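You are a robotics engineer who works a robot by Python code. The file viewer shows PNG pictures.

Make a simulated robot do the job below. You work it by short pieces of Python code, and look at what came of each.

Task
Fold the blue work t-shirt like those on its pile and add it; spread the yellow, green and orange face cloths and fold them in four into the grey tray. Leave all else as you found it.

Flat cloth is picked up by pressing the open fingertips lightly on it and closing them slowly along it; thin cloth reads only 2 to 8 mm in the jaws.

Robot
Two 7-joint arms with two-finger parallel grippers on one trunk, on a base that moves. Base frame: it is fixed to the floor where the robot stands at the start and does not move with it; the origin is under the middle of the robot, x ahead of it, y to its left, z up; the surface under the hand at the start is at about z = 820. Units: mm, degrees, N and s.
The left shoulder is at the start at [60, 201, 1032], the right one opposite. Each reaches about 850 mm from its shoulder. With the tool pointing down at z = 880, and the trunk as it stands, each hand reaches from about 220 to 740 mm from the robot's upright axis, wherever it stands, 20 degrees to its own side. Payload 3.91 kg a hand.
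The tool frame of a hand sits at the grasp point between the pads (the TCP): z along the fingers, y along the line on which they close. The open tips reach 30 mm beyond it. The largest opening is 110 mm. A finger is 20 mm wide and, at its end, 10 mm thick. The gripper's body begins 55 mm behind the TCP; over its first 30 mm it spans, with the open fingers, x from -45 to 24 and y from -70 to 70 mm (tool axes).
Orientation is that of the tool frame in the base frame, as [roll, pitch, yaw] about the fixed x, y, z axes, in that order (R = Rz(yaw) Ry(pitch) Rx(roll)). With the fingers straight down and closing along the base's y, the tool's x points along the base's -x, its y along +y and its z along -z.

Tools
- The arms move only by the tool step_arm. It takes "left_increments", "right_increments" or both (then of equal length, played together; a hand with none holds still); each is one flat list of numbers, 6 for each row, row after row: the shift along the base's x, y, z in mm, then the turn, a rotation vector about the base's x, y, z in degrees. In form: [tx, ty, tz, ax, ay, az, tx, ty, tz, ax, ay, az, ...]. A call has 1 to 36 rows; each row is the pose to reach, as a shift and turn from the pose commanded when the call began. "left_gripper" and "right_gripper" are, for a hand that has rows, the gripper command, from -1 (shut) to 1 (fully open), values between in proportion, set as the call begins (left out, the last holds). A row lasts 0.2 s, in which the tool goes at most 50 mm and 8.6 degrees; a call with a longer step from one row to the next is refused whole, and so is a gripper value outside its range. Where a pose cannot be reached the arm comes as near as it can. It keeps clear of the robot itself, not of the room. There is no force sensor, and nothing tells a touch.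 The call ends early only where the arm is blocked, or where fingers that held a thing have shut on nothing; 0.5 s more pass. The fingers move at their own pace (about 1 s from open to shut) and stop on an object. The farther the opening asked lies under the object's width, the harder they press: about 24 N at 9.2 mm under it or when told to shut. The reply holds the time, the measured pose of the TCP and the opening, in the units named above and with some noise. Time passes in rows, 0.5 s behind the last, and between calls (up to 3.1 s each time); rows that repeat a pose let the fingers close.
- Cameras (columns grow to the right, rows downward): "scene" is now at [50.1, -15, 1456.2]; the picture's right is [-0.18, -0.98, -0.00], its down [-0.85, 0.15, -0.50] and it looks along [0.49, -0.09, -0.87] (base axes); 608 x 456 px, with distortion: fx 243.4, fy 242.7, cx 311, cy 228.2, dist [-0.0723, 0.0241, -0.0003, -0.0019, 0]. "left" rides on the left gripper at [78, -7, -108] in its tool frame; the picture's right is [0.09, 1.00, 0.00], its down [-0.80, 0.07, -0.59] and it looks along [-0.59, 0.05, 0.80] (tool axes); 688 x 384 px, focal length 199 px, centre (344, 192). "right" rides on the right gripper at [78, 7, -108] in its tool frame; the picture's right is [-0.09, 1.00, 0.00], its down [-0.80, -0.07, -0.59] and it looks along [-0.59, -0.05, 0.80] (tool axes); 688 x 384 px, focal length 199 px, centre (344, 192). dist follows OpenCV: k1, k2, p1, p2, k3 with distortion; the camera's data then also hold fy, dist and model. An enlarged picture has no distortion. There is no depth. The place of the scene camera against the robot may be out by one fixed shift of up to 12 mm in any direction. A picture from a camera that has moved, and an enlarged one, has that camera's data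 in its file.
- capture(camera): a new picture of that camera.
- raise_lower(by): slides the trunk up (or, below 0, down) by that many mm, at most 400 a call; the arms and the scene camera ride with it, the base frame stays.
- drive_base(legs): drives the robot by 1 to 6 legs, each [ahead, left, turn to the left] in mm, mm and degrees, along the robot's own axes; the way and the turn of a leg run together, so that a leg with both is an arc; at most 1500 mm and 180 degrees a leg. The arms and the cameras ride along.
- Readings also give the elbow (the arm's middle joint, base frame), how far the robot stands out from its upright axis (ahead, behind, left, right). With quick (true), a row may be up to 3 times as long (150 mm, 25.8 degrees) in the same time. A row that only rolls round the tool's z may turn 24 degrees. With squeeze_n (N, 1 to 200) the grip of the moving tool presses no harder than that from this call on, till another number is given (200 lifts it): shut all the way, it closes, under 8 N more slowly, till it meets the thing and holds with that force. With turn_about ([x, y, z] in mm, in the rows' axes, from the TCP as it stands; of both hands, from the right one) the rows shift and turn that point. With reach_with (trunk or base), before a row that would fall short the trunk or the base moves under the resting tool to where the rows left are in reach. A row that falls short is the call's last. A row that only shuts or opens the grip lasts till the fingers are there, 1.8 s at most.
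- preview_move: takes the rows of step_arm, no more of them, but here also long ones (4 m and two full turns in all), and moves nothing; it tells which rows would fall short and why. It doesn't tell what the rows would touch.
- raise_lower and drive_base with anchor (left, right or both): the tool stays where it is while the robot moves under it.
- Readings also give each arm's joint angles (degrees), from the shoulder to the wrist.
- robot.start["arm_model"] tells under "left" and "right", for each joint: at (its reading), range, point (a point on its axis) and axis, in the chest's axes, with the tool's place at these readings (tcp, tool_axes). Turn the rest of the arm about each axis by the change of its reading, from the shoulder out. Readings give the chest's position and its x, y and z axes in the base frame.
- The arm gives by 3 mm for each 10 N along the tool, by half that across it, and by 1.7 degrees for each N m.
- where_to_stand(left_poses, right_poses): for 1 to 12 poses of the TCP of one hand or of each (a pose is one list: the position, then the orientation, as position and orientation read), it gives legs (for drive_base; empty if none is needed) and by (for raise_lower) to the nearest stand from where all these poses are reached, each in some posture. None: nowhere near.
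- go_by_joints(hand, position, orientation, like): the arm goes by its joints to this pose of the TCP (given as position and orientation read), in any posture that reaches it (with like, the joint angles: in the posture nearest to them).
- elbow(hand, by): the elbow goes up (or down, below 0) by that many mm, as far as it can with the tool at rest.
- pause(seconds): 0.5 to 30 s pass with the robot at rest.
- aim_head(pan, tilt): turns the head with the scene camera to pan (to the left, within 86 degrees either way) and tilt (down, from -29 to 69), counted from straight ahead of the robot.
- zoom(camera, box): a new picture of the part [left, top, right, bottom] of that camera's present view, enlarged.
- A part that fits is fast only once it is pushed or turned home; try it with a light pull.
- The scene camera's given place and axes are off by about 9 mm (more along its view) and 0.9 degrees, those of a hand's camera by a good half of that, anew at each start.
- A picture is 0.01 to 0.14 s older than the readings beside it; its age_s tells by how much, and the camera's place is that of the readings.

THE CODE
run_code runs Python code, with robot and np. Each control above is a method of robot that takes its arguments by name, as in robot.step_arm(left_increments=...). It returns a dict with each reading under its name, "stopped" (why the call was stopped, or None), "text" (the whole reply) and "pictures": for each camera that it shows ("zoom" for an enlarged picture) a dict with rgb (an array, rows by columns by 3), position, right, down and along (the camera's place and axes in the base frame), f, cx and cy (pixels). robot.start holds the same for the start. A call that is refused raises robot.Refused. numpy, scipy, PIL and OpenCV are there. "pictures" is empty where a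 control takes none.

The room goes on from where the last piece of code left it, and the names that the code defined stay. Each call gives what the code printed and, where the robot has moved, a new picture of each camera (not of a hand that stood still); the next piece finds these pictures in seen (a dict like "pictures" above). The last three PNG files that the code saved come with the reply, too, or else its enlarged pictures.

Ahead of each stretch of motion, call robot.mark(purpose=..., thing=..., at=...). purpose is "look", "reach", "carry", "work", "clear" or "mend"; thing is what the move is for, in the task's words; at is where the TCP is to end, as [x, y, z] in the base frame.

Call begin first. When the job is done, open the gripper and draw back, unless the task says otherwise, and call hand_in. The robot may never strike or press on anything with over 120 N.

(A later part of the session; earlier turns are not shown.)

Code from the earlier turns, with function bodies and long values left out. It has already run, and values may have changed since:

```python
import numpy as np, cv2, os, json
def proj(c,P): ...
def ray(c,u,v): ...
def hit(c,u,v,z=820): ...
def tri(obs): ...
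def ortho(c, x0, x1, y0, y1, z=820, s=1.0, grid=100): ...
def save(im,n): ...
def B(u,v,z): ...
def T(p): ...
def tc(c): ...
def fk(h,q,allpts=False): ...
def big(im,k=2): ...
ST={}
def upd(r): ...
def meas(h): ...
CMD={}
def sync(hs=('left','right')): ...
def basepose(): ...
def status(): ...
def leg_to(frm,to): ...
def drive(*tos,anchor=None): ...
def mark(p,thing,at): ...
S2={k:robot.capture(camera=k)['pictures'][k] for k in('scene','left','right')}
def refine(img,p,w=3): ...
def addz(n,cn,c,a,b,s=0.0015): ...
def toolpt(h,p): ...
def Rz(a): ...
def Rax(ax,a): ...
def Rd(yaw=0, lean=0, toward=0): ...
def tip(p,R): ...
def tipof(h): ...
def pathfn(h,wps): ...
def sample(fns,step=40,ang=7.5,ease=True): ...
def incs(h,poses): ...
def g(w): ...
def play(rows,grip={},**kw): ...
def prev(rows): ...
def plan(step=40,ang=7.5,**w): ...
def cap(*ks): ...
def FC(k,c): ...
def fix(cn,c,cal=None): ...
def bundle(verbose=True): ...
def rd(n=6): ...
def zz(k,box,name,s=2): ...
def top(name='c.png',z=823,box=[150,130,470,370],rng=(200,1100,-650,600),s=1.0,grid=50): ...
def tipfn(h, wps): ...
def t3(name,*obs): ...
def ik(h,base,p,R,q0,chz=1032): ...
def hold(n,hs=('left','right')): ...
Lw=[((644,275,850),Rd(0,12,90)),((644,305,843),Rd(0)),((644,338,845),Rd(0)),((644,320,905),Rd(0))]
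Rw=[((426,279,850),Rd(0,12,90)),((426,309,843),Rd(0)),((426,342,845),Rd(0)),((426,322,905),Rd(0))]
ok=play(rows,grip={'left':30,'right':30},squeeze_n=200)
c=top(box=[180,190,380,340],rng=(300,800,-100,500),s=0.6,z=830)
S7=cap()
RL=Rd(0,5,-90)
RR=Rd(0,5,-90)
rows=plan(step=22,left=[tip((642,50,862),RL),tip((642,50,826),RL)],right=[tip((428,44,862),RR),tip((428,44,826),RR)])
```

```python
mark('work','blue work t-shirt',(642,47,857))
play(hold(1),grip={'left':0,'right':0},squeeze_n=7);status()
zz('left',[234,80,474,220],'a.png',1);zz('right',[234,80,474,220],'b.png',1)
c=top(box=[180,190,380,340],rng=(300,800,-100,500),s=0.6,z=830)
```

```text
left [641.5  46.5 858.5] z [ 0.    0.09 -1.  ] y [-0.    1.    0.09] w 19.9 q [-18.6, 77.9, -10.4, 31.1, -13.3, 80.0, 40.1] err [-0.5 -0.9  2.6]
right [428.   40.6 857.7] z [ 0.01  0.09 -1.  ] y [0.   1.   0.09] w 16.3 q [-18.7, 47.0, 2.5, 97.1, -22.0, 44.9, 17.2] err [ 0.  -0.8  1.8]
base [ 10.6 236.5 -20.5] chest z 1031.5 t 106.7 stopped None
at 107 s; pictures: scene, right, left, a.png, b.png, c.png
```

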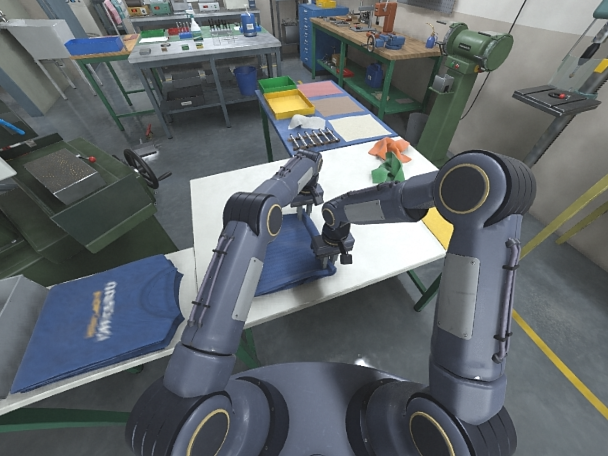

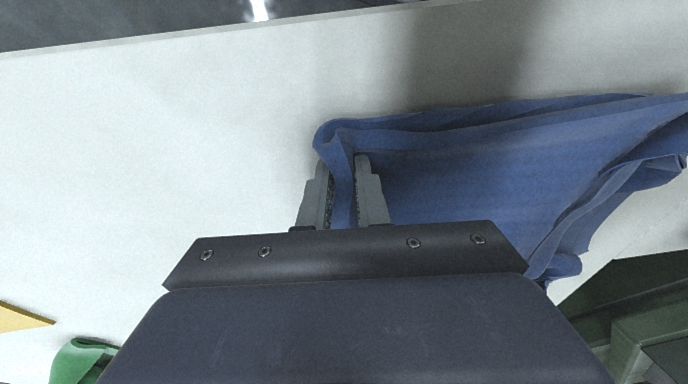

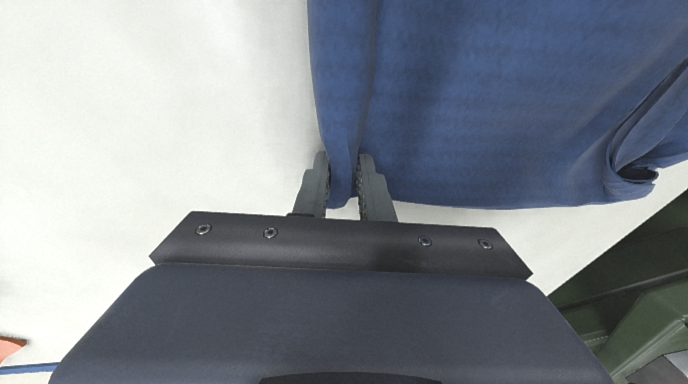

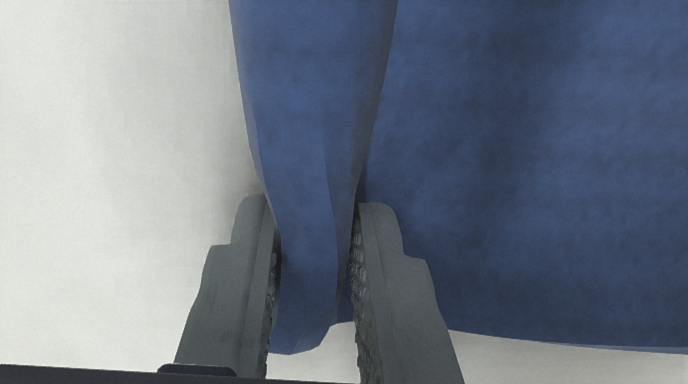

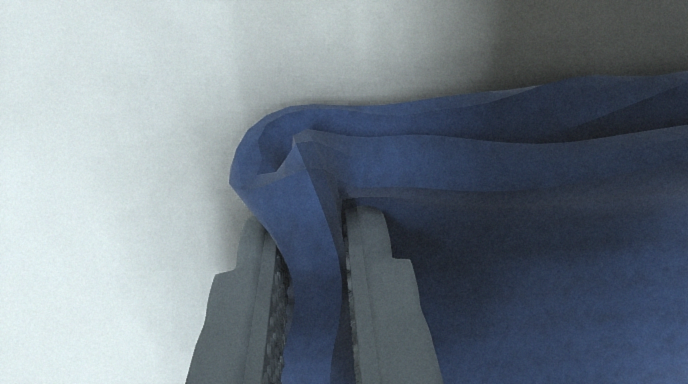

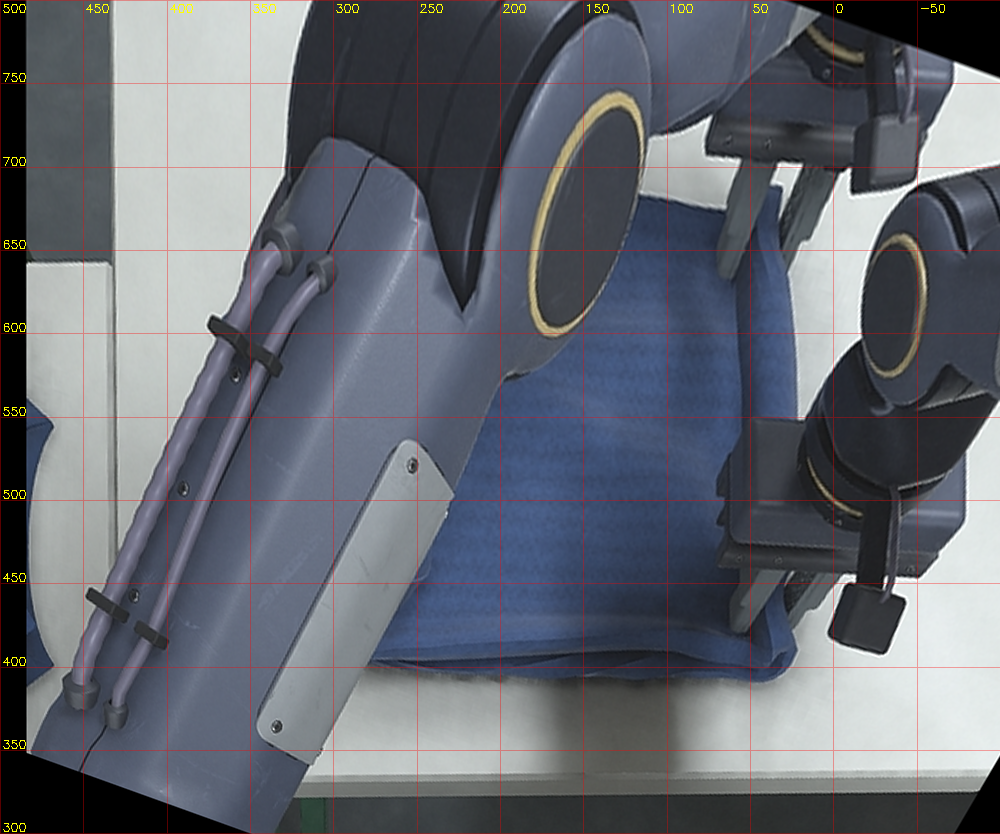

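```python
mark('carry','blue work t-shirt',(593,160,1260))
rows={'left':[tip((642,50,828),RL)]*2,'right':[tip((428,44,827),RR)]*2}
play(rows,grip={'left':0,'right':0},squeeze_n=30);status()
r=upd(robot.raise_lower(by=110));sync();status()
RL=RR=Rd(0)
rows=plan(step=32,left=[tip((625,110,1080),RL),tip((593,170,1232),RL)],right=[tip((411,108,1080),RR),tip((379,170,1232),RR)]);prev(rows)
```

```text
left [641.4  46.  859.8] z [-0.    0.09 -1.  ] y [0.   1.   0.09] w 11.3 q [-18.7, 78.2, -10.4, 30.4, -13.4, 80.8, 39.7] err [-0.6 -1.4  1.9]
right [428.1  40.8 859.1] z [ 0.    0.09 -1.  ] y [0.   1.   0.09] w 8.6 q [-19.0, 46.9, 2.4, 96.9, -22.0, 45.3, 17.3] err [ 0.1 -0.6  2.2]
base [ 10.5 236.5 -20.5] chest z 1031.5 t 108.2 stopped None
left [642.6  45.7 967. ] z [-0.    0.09 -1.  ] y [0.   1.   0.09] w 11.0 q [-18.4, 78.4, -9.6, 30.3, -14.2, 80.6, 40.0] err [0. 0. 0.]
right [427.8  40.1 966.6] z [ 0.    0.09 -1.  ] y [0.   1.   0.09] w 7.9 q [-18.7, 47.1, 2.7, 97.1, -22.4, 45.2, 17.6] err [0. 0. 0.]
base [ 10.6 236.5 -20.5] chest z 1141.6 t 110.0 stopped None
12 rows; every row is in reach
at 110 s; pictures: scene, right, left
```

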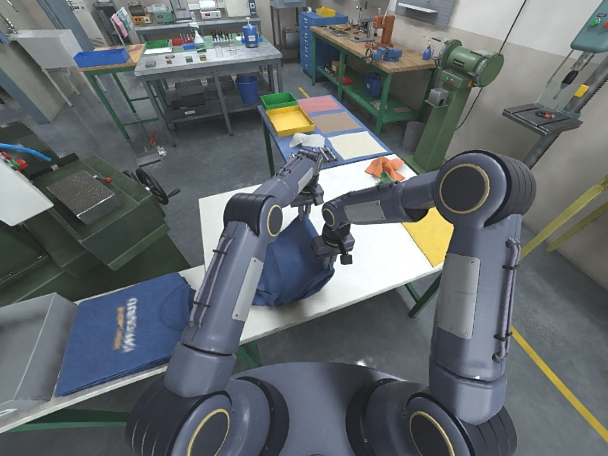

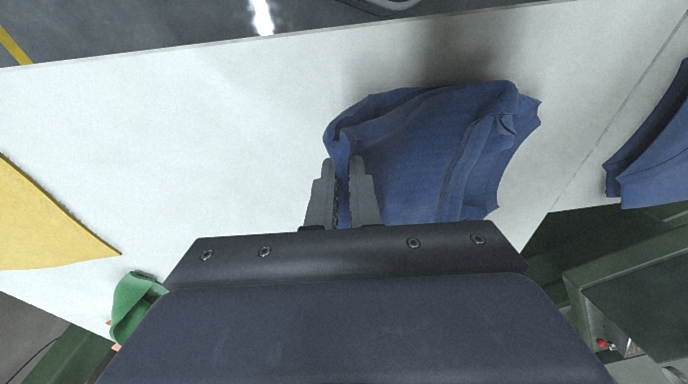

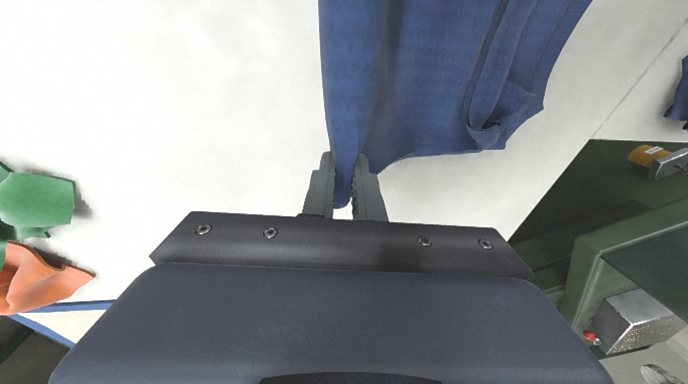

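```python
play(rows);status()
zz('scene',[170,200,400,370],'a.png');zz('right',[200,40,500,240],'b.png');zz('left',[200,0,500,200],'c.png')
```

```text
left [ 592.5  171.1 1263.6] z [ 0. -0. -1.] y [-0.01  1.   -0.  ] w 11.0 q [-21.9, 40.8, -9.4, 43.4, -13.6, 100.7, 33.3] err [-0.5  1.1  1.6]
right [ 379.6  170.7 1262.4] z [ 0. -0. -1.] y [-0.  1. -0.] w 7.9 q [-45.0, 31.4, 8.5, 72.8, -16.5, 92.3, 33.8] err [0.6 0.7 0.4]
base [ 10.6 236.5 -20.5] chest z 1141.6 t 113.3 stopped None
at 115 s; pictures: scene, right, left, a.png, b.png, c.png
```

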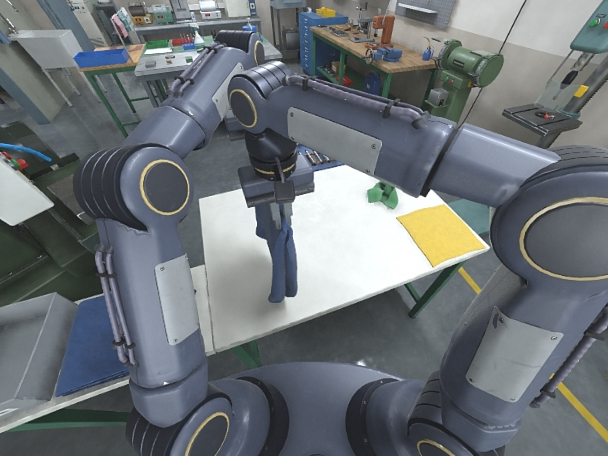

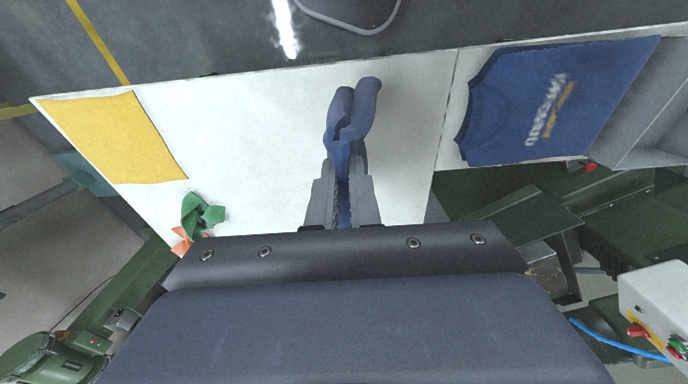

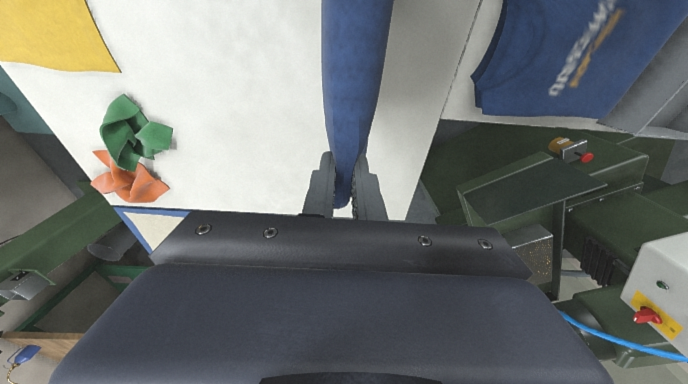

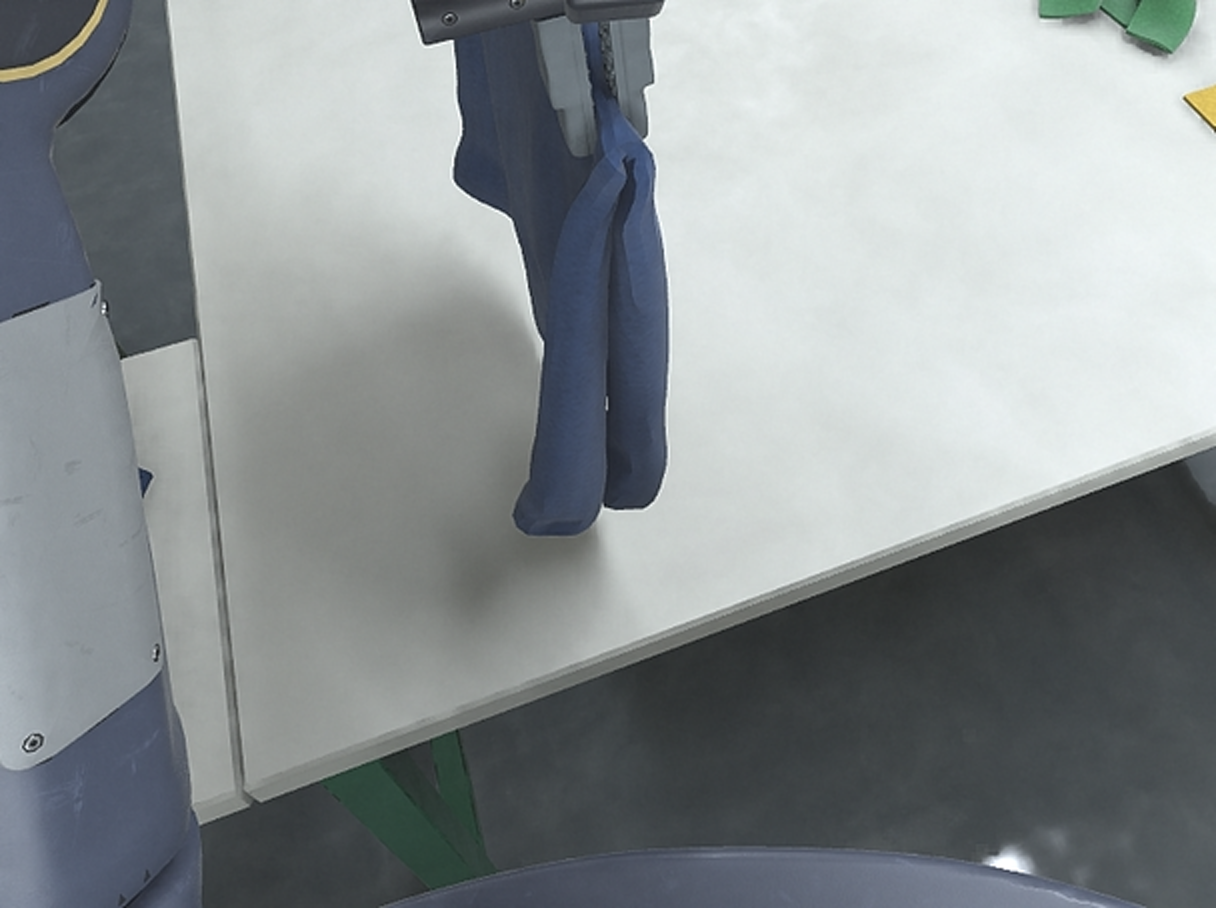

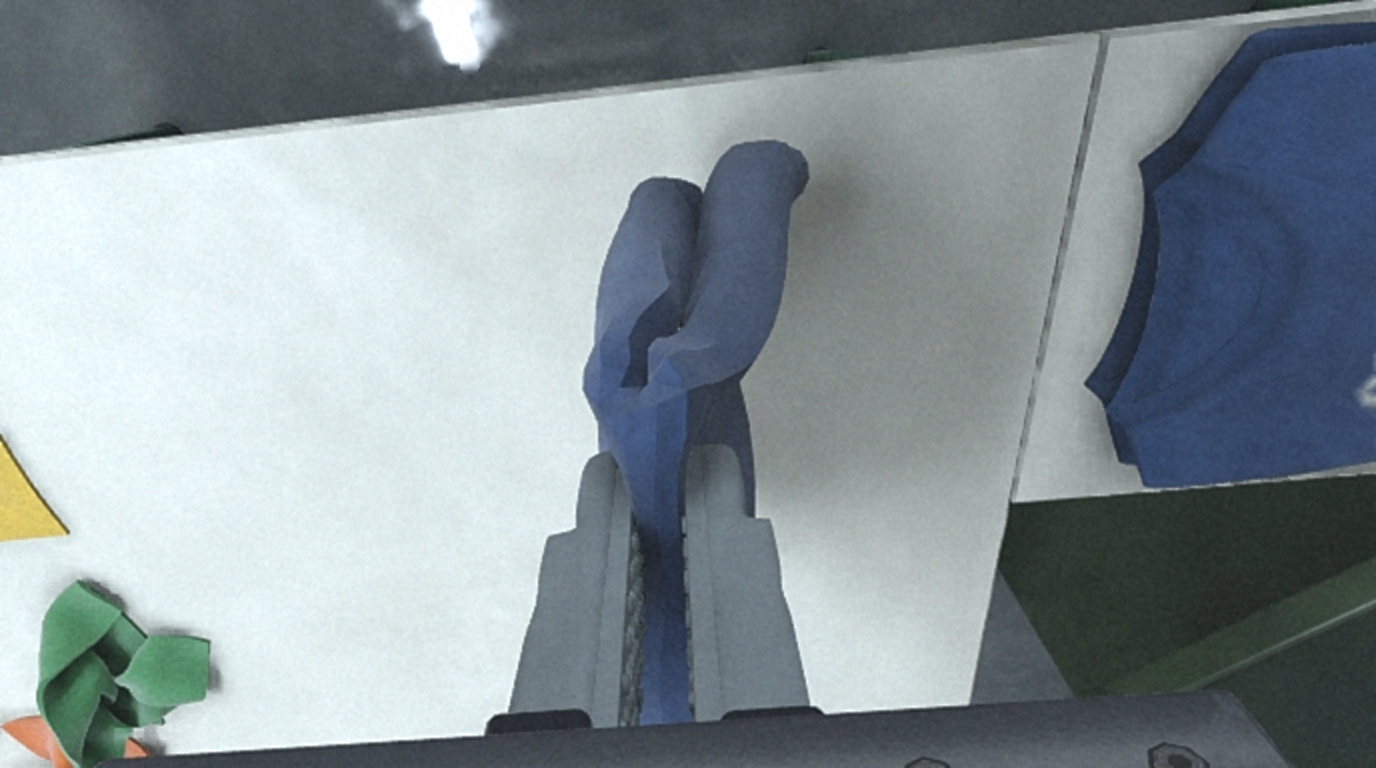

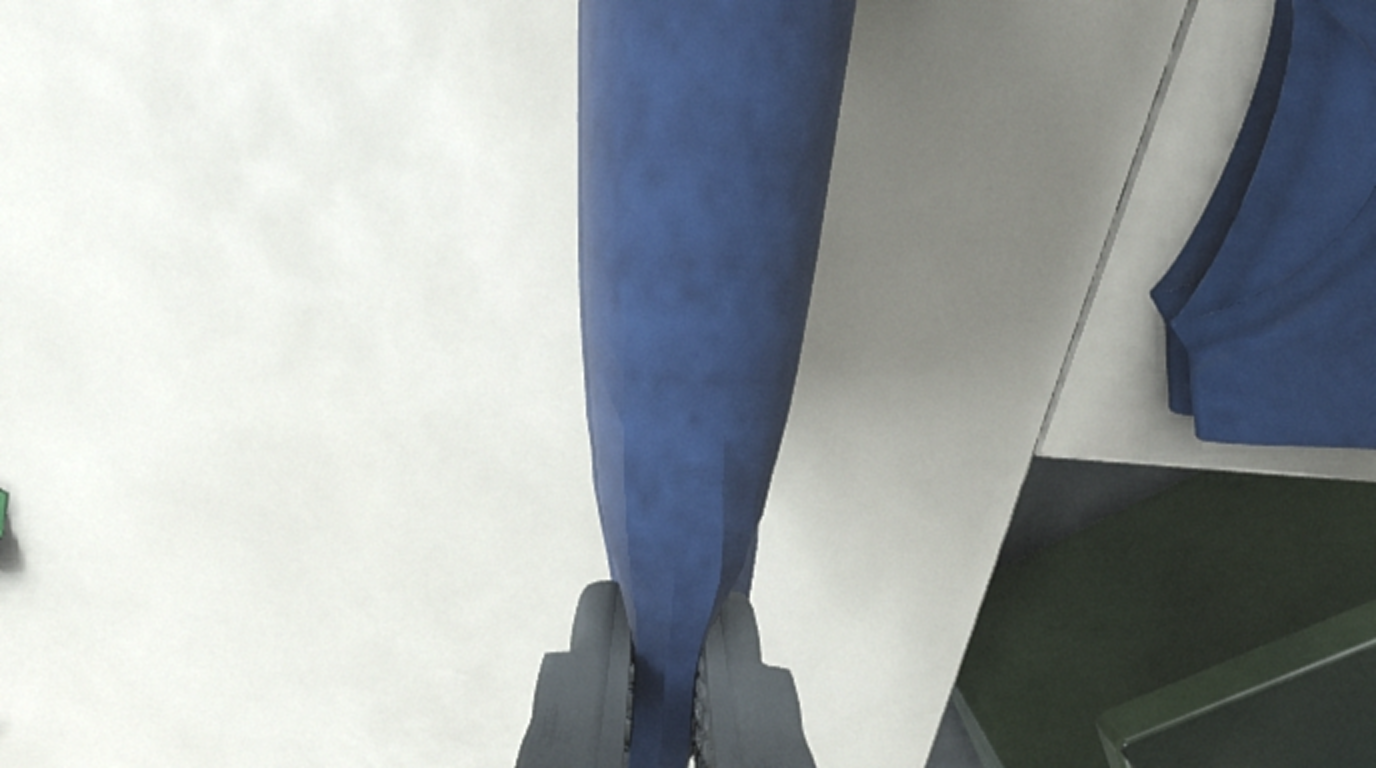

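```python
zs=zz('scene',[170,200,400,370],'a.png');zr=zz('right',[200,40,500,240],'b.png');zl=zz('left',[200,0,500,200],'c.png')
t3('hem near corner',('scene',zs,555,530),('right',zr,765,145))
t3('chest near corner',('scene',zs,632,508),('right',zr,668,180))
t3('pile top far neck',('right',zr,1108,410),('left',zl,1172,318))
t3('pile bot far neck',('right',zr,1087,384),('left',zl,1152,294))
t3('pile top far sh',('right',zr,1143,486),('left',zl,1197,437))
t3('seamB',('right',zr,1012,502),('left',zl,1033,456))
os.remove('a.png');os.remove('b.png');os.remove('c.png')
```

```text
hem near corner [355. 224. 967.] [4.8 4.8]
chest near corner [371. 180. 928.] [6. 6.]
pile top far neck [558. 476. 850.] [0.9 0.9]
pile bot far neck [548. 470. 826.] [0.3 0.3]
pile top far sh [621. 517. 857.] [1.2 1.2]
seamB [651. 437. 818.] [0.3 0.3]
at 115 s; pictures: 192_zoom.png, 193_zoom.png, 194_zoom.png
```

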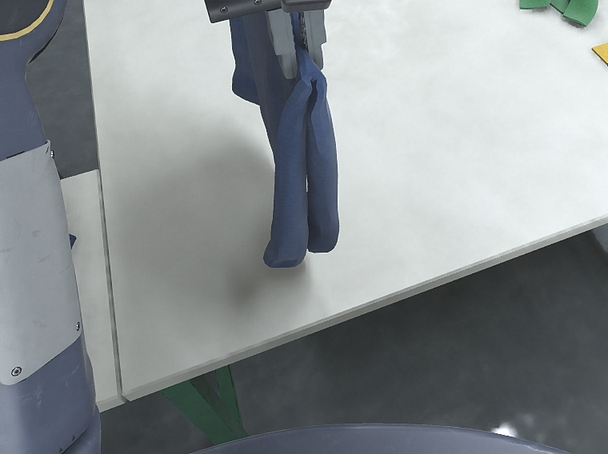

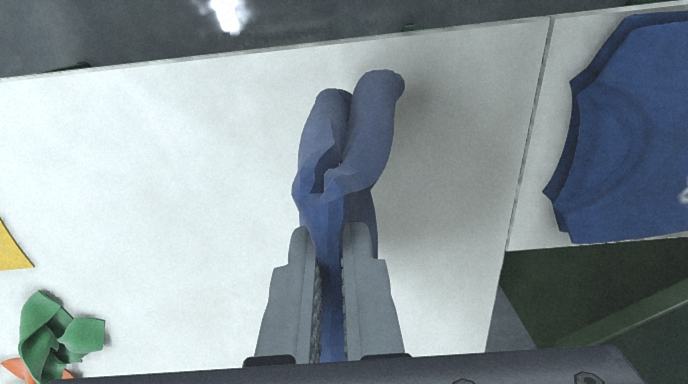

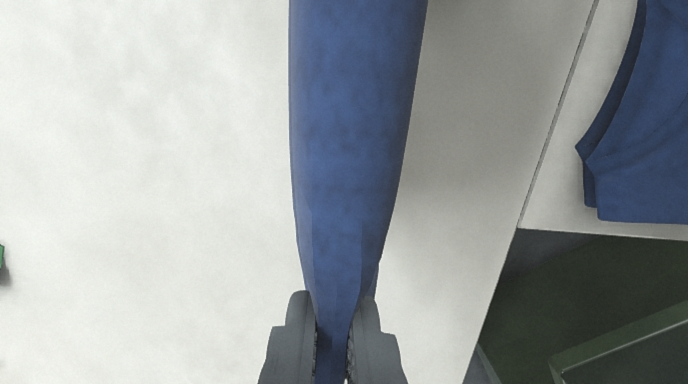

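```python
mark('carry','blue work t-shirt',(593,490,1195))
rows=plan(step=30,left=[tip((593,118,1165),RL)],right=[tip((379,118,1165),RR)])
play(rows)
r=drive((10,606,-20.5));status()
zs=zz('scene',[170,200,400,370],'a.png');zr=zz('right',[200,40,500,240],'b.png');zl=zz('left',[200,0,500,200],'c.png')
```

```text
left [ 595.9  488.7 1195.2] z [ 0.  0. -1.] y [-0.  1. -0.] w 11.0 q [-23.5, 46.5, -8.9, 48.3, -12.8, 91.2, 38.2] err [0. 0. 0.]
right [ 383.3  488.5 1194.8] z [ 0.  0. -1.] y [0. 1. 0.] w 7.9 q [-38.0, 27.9, 6.4, 87.2, -17.7, 79.8, 28.9] err [0. 0. 0.]
base [ 12.5 603.8 -20.7] chest z 1141.5 t 118.5 stopped None
at 120 s; pictures: scene, right, left, a.png, b.png, c.png
```

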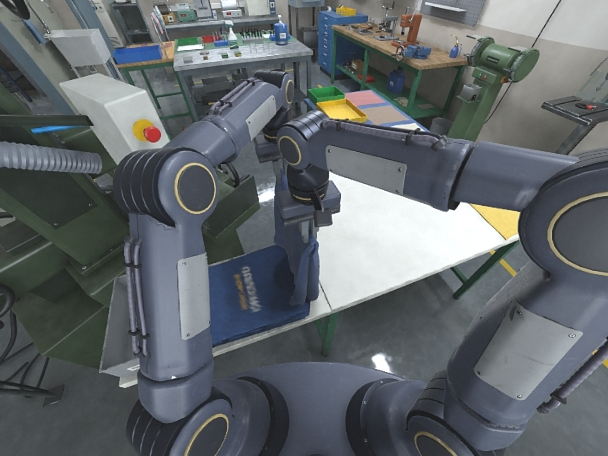

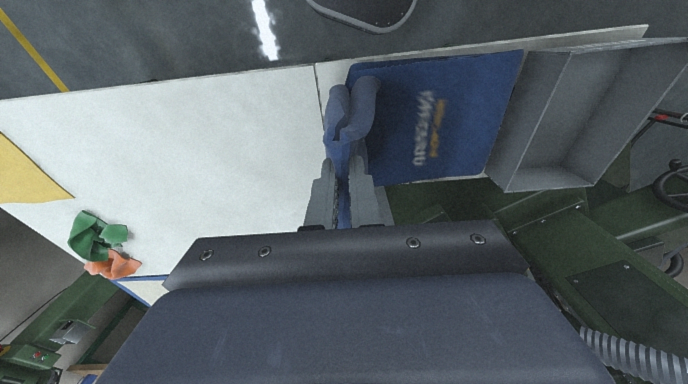

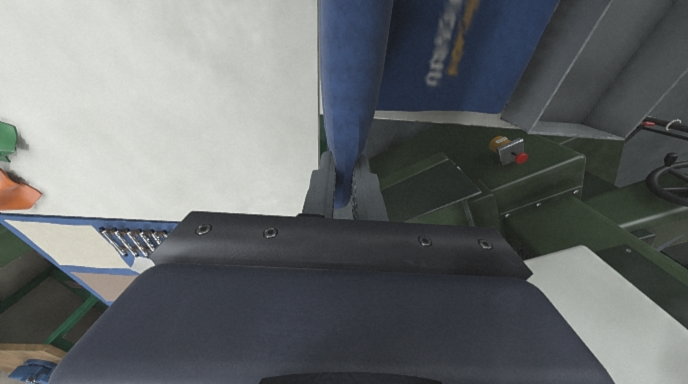

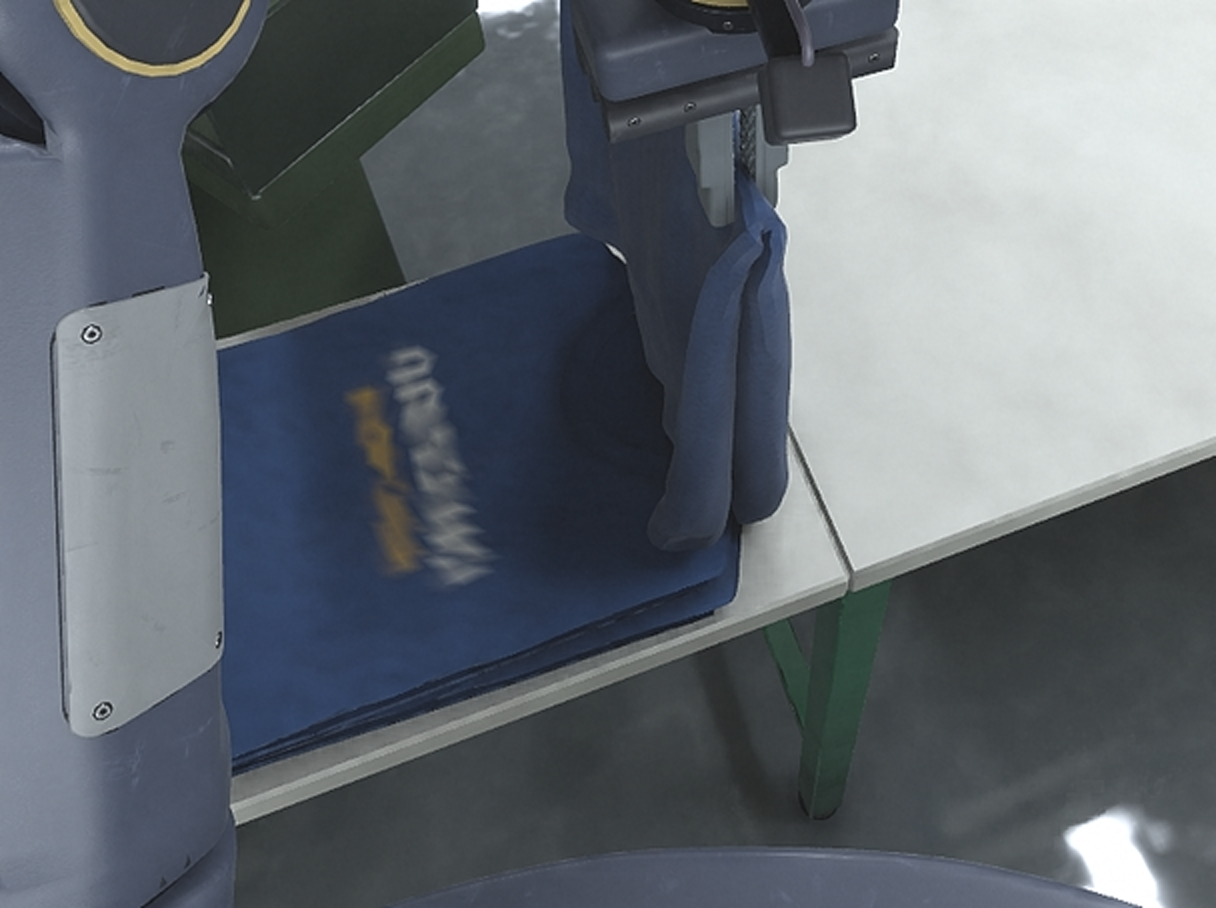

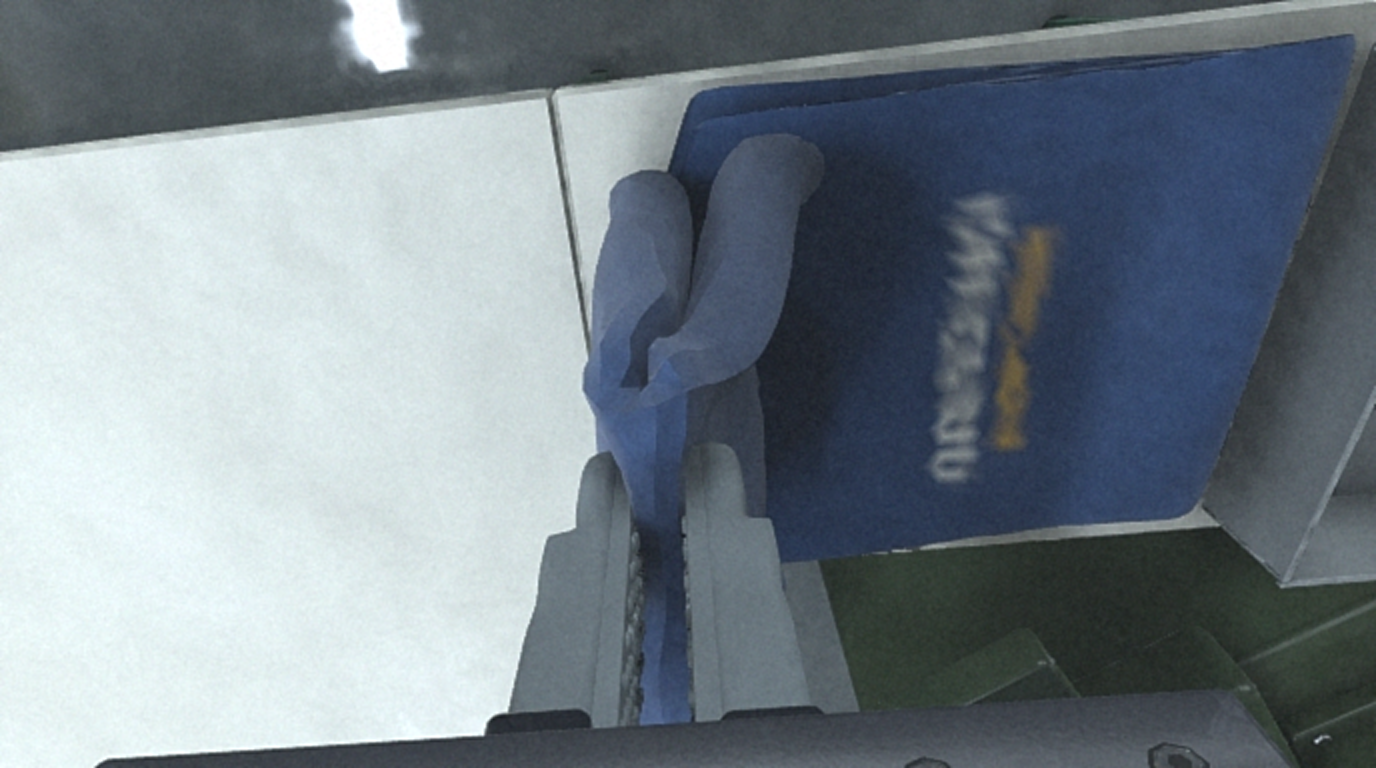

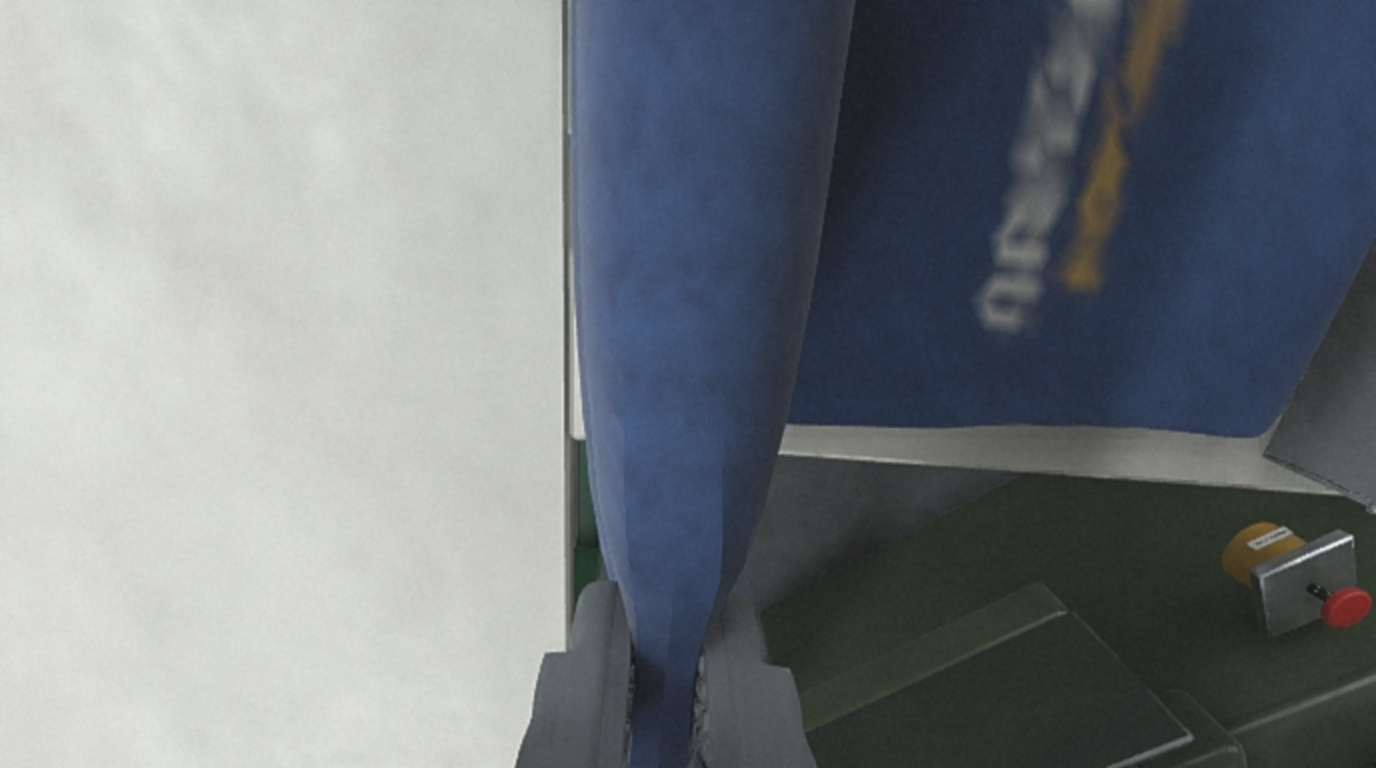

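```python
S8=cap()
t3('estop',('scene',S8['scene'],304,268),('scene',S2['scene'],22,110))
t3('box corner top near right',('scene',S8['scene'],286,180),('scene',S2['scene'],2,0))
t3('box corner bottom',('scene',S8['scene'],340,290),('scene',S2['scene'],170,225))
print(T(ST['left_elbow']),T(ST['right_elbow']))
zq=zz('scene',[0,60,220,225],'a.png')
Lw=[((594,505,1120),RL),((594,570,1072),RL),((594,660,1000),Rd(0,8,90)),((594,745,930),Rd(0,15,90)),((594,795,882),Rd(0,20,90))]
Rw=[((380,p[1],p[2]),R) for p,R in Lw]
rows=plan(step=26,left=tipfn('left',Lw),right=tipfn('right',Rw));prev(rows)
```

```text
estop [ 714.  772. 1301.] [0.8 0.8]
box corner top near right [ 789.  761. 1383.] [8.9 8.9]
box corner bottom [ 832.  782. 1155.] [44.8 44.8]
[ 346.53971259  683.2387852  1394.        ] [ 110.6852592   342.93114964 1456.        ]
18 rows; every row is in reach
at 120 s; pictures: scene, a.png
```

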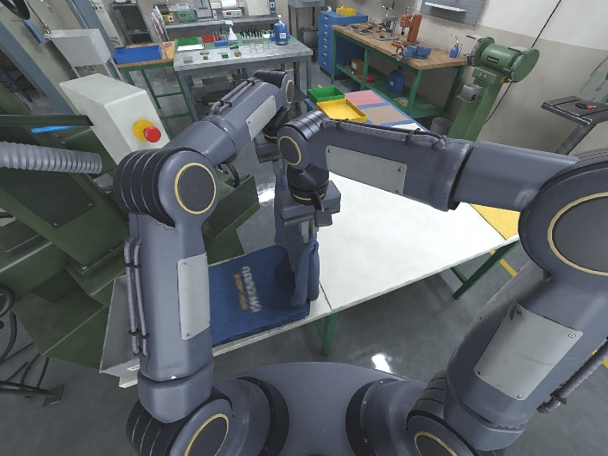

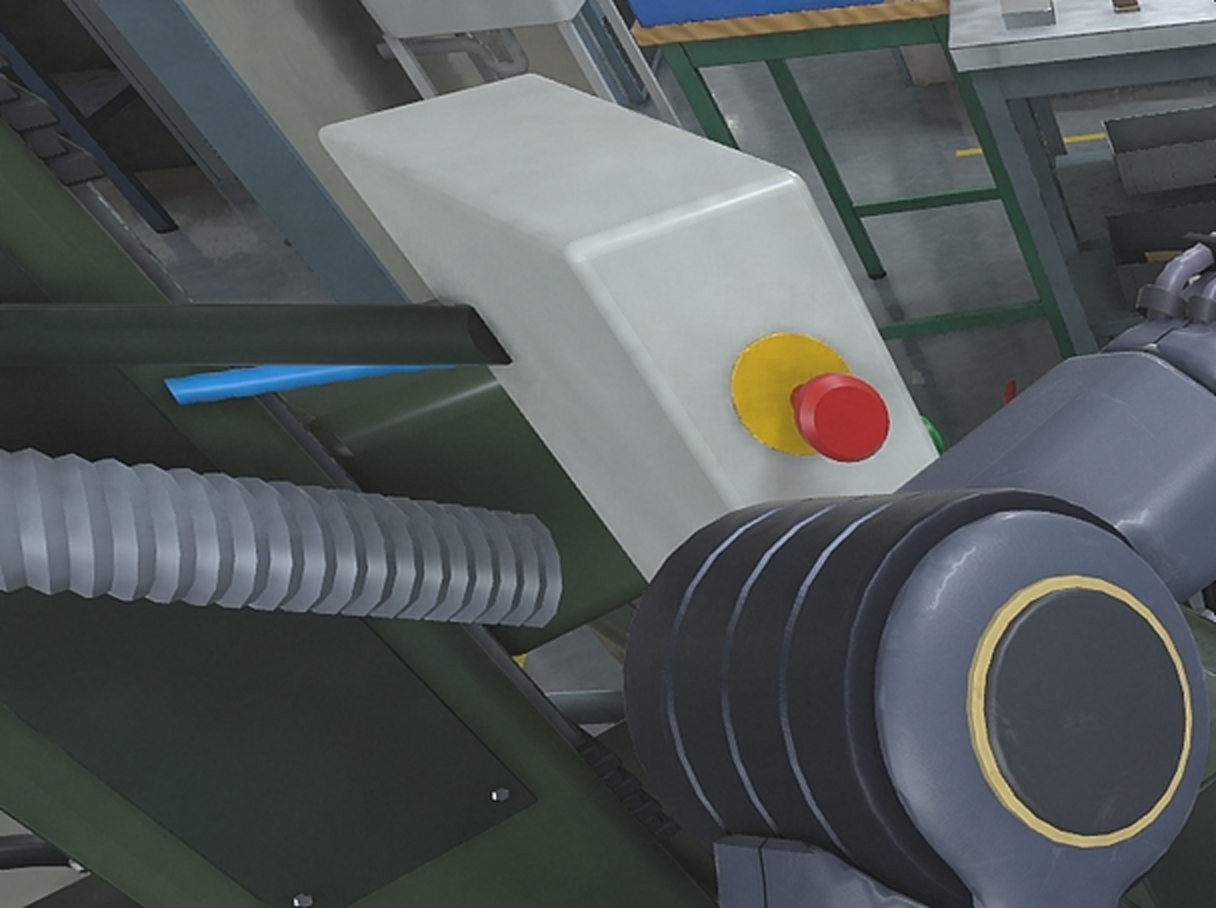

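```python
zq2=zz('right',[500,230,688,384],'a.png');zq3=zz('left',[480,200,688,384],'b.png')
cs=FC('scene',zq)
for n,(a,b) in dict(hose=(555,570),hoseL=(0,520),boxNear=(572,252),boxR=(797,175)).items():
    d=ray(cs,a/2,b/2);print(n,[tuple((cs['position']+d*(u-cs['position'][0])/d[0]).round(0).tolist()) for u in (500,600,700,800,900)])
```

```text
hose [(500.0, 806.0, 1365.0), (600.0, 856.0, 1313.0), (700.0, 906.0, 1261.0), (800.0, 956.0, 1208.0), (900.0, 1006.0, 1156.0)]
hoseL [(500.0, 908.0, 1404.0), (600.0, 983.0, 1361.0), (700.0, 1057.0, 1318.0), (800.0, 1131.0, 1275.0), (900.0, 1205.0, 1232.0)]
boxNear [(500.0, 751.0, 1448.0), (600.0, 788.0, 1416.0), (700.0, 825.0, 1383.0), (800.0, 862.0, 1350.0), (900.0, 899.0, 1318.0)]
boxR [(500.0, 693.0, 1459.0), (600.0, 716.0, 1429.0), (700.0, 739.0, 1399.0), (800.0, 762.0, 1369.0), (900.0, 785.0, 1339.0)]
at 120 s; pictures: a.png, b.png
```

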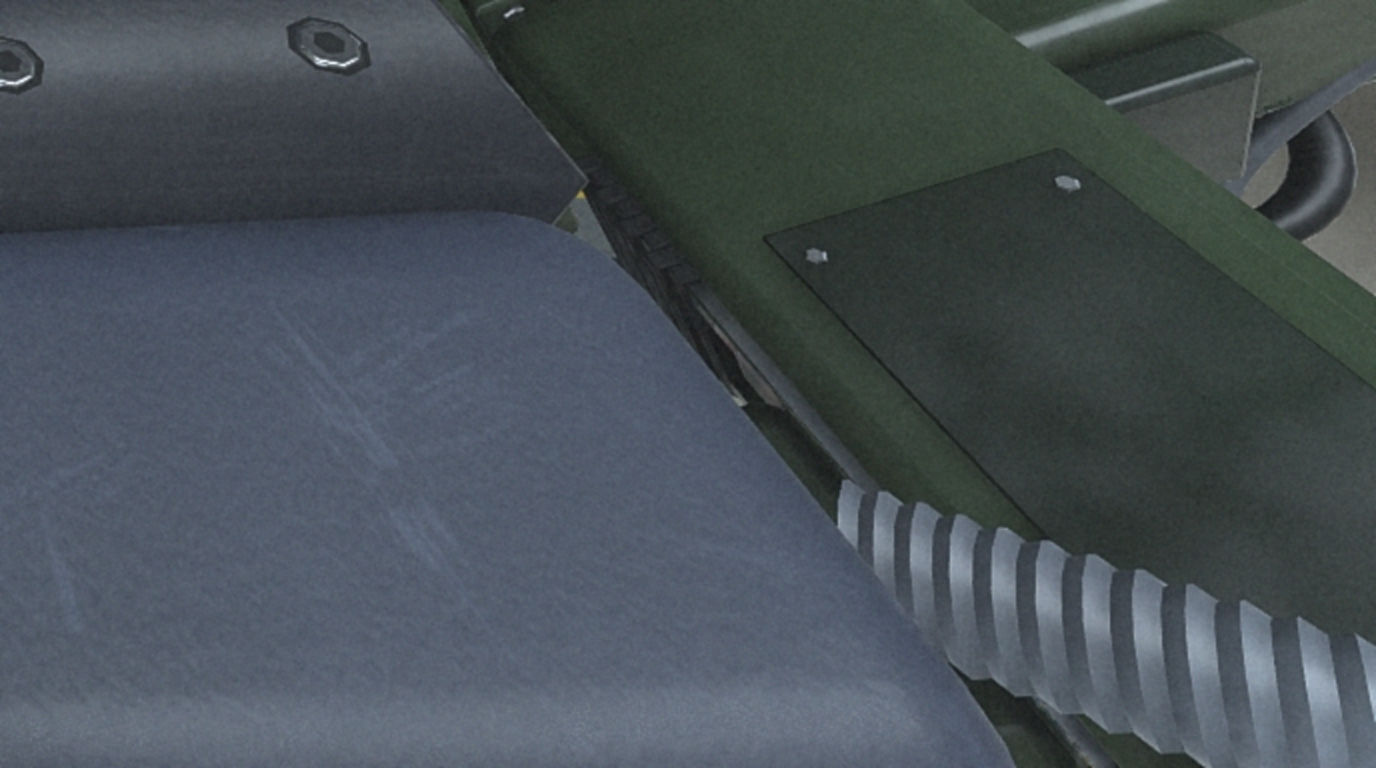

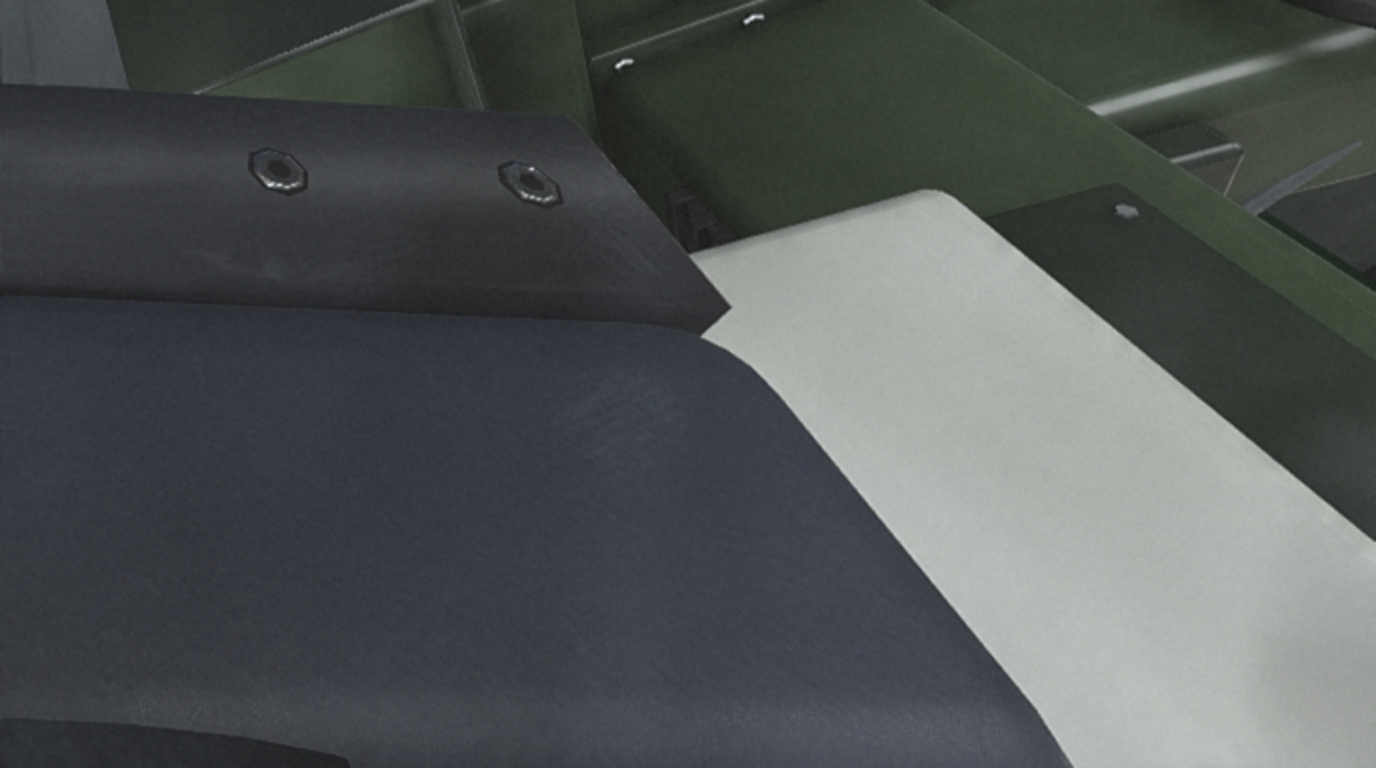

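```python
t3('hose end',('scene',zq,555,570),('right',zq2,845,545))
t3('hose mid',('scene',zq,150,530),('right',zq2,1250,690))
cr=FC('right',zq2);cs=FC('scene',zq)
# hose axis: intersect scene rays with the plane spanned by the hose in the right picture
n=np.cross(ray(cr,880/2,560/2),ray(cr,1300/2,715/2))
for a,b in [(555,570),(300,548),(0,520)]:
    d=ray(cs,a/2,b/2);t=(cr['position']-cs['position'])@n/(d@n);print((cs['position']+t*d).round(0))
t3('bolt',('scene',zq,501,795),('right',zq2,816,256))
print(hit(FC('left',zq3),930/2,190/2,1100),cs['position'])
```

```text
hose end [ 953. 1035. 1124.] [4.3 4.3]
hose mid [1024. 1237. 1163.] [3.8 3.8]
[1083. 1097. 1060.]
[ 913. 1113. 1187.]
[ 802. 1132. 1275.]
bolt [ 960. 1162.  971.] [0.3 0.3]
[ 740.90333886  870.836106   1100.        ] [  77.93806443  595.27011088 1585.54167762]
at 120 s; pictures: none, as the robot has not moved
```

```python
mark('carry','blue work t-shirt',(594,805,910))
play(rows);status()
zr=zz('right',[0,20,500,240],'b.png');zl=zz('left',[0,0,500,230],'a.png')
c=top(box=[100,200,380,410],rng=(300,700,400,1000),s=0.6,z=870)
```

```text
left [593.9 807.  910.6] z [ 0.   -0.34 -0.94] y [ 0.    0.94 -0.34] w 10.8 q [33.0, 41.1, -0.2, 89.2, 4.1, 43.0, -16.7] err [-0.1  1.7  0.4]
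right [379.9 806.9 910.4] z [-0.   -0.34 -0.94] y [ 0.    0.94 -0.34] w 7.9 q [-69.8, 93.6, 2.9, 39.6, -21.7, 82.9, 58.4] err [-0.1  1.7  0.2]
base [ 12.4 604.  -20.7] chest z 1141.7 t 124.4 stopped None
at 126 s; pictures: scene, right, left, b.png, a.png, c.png
```

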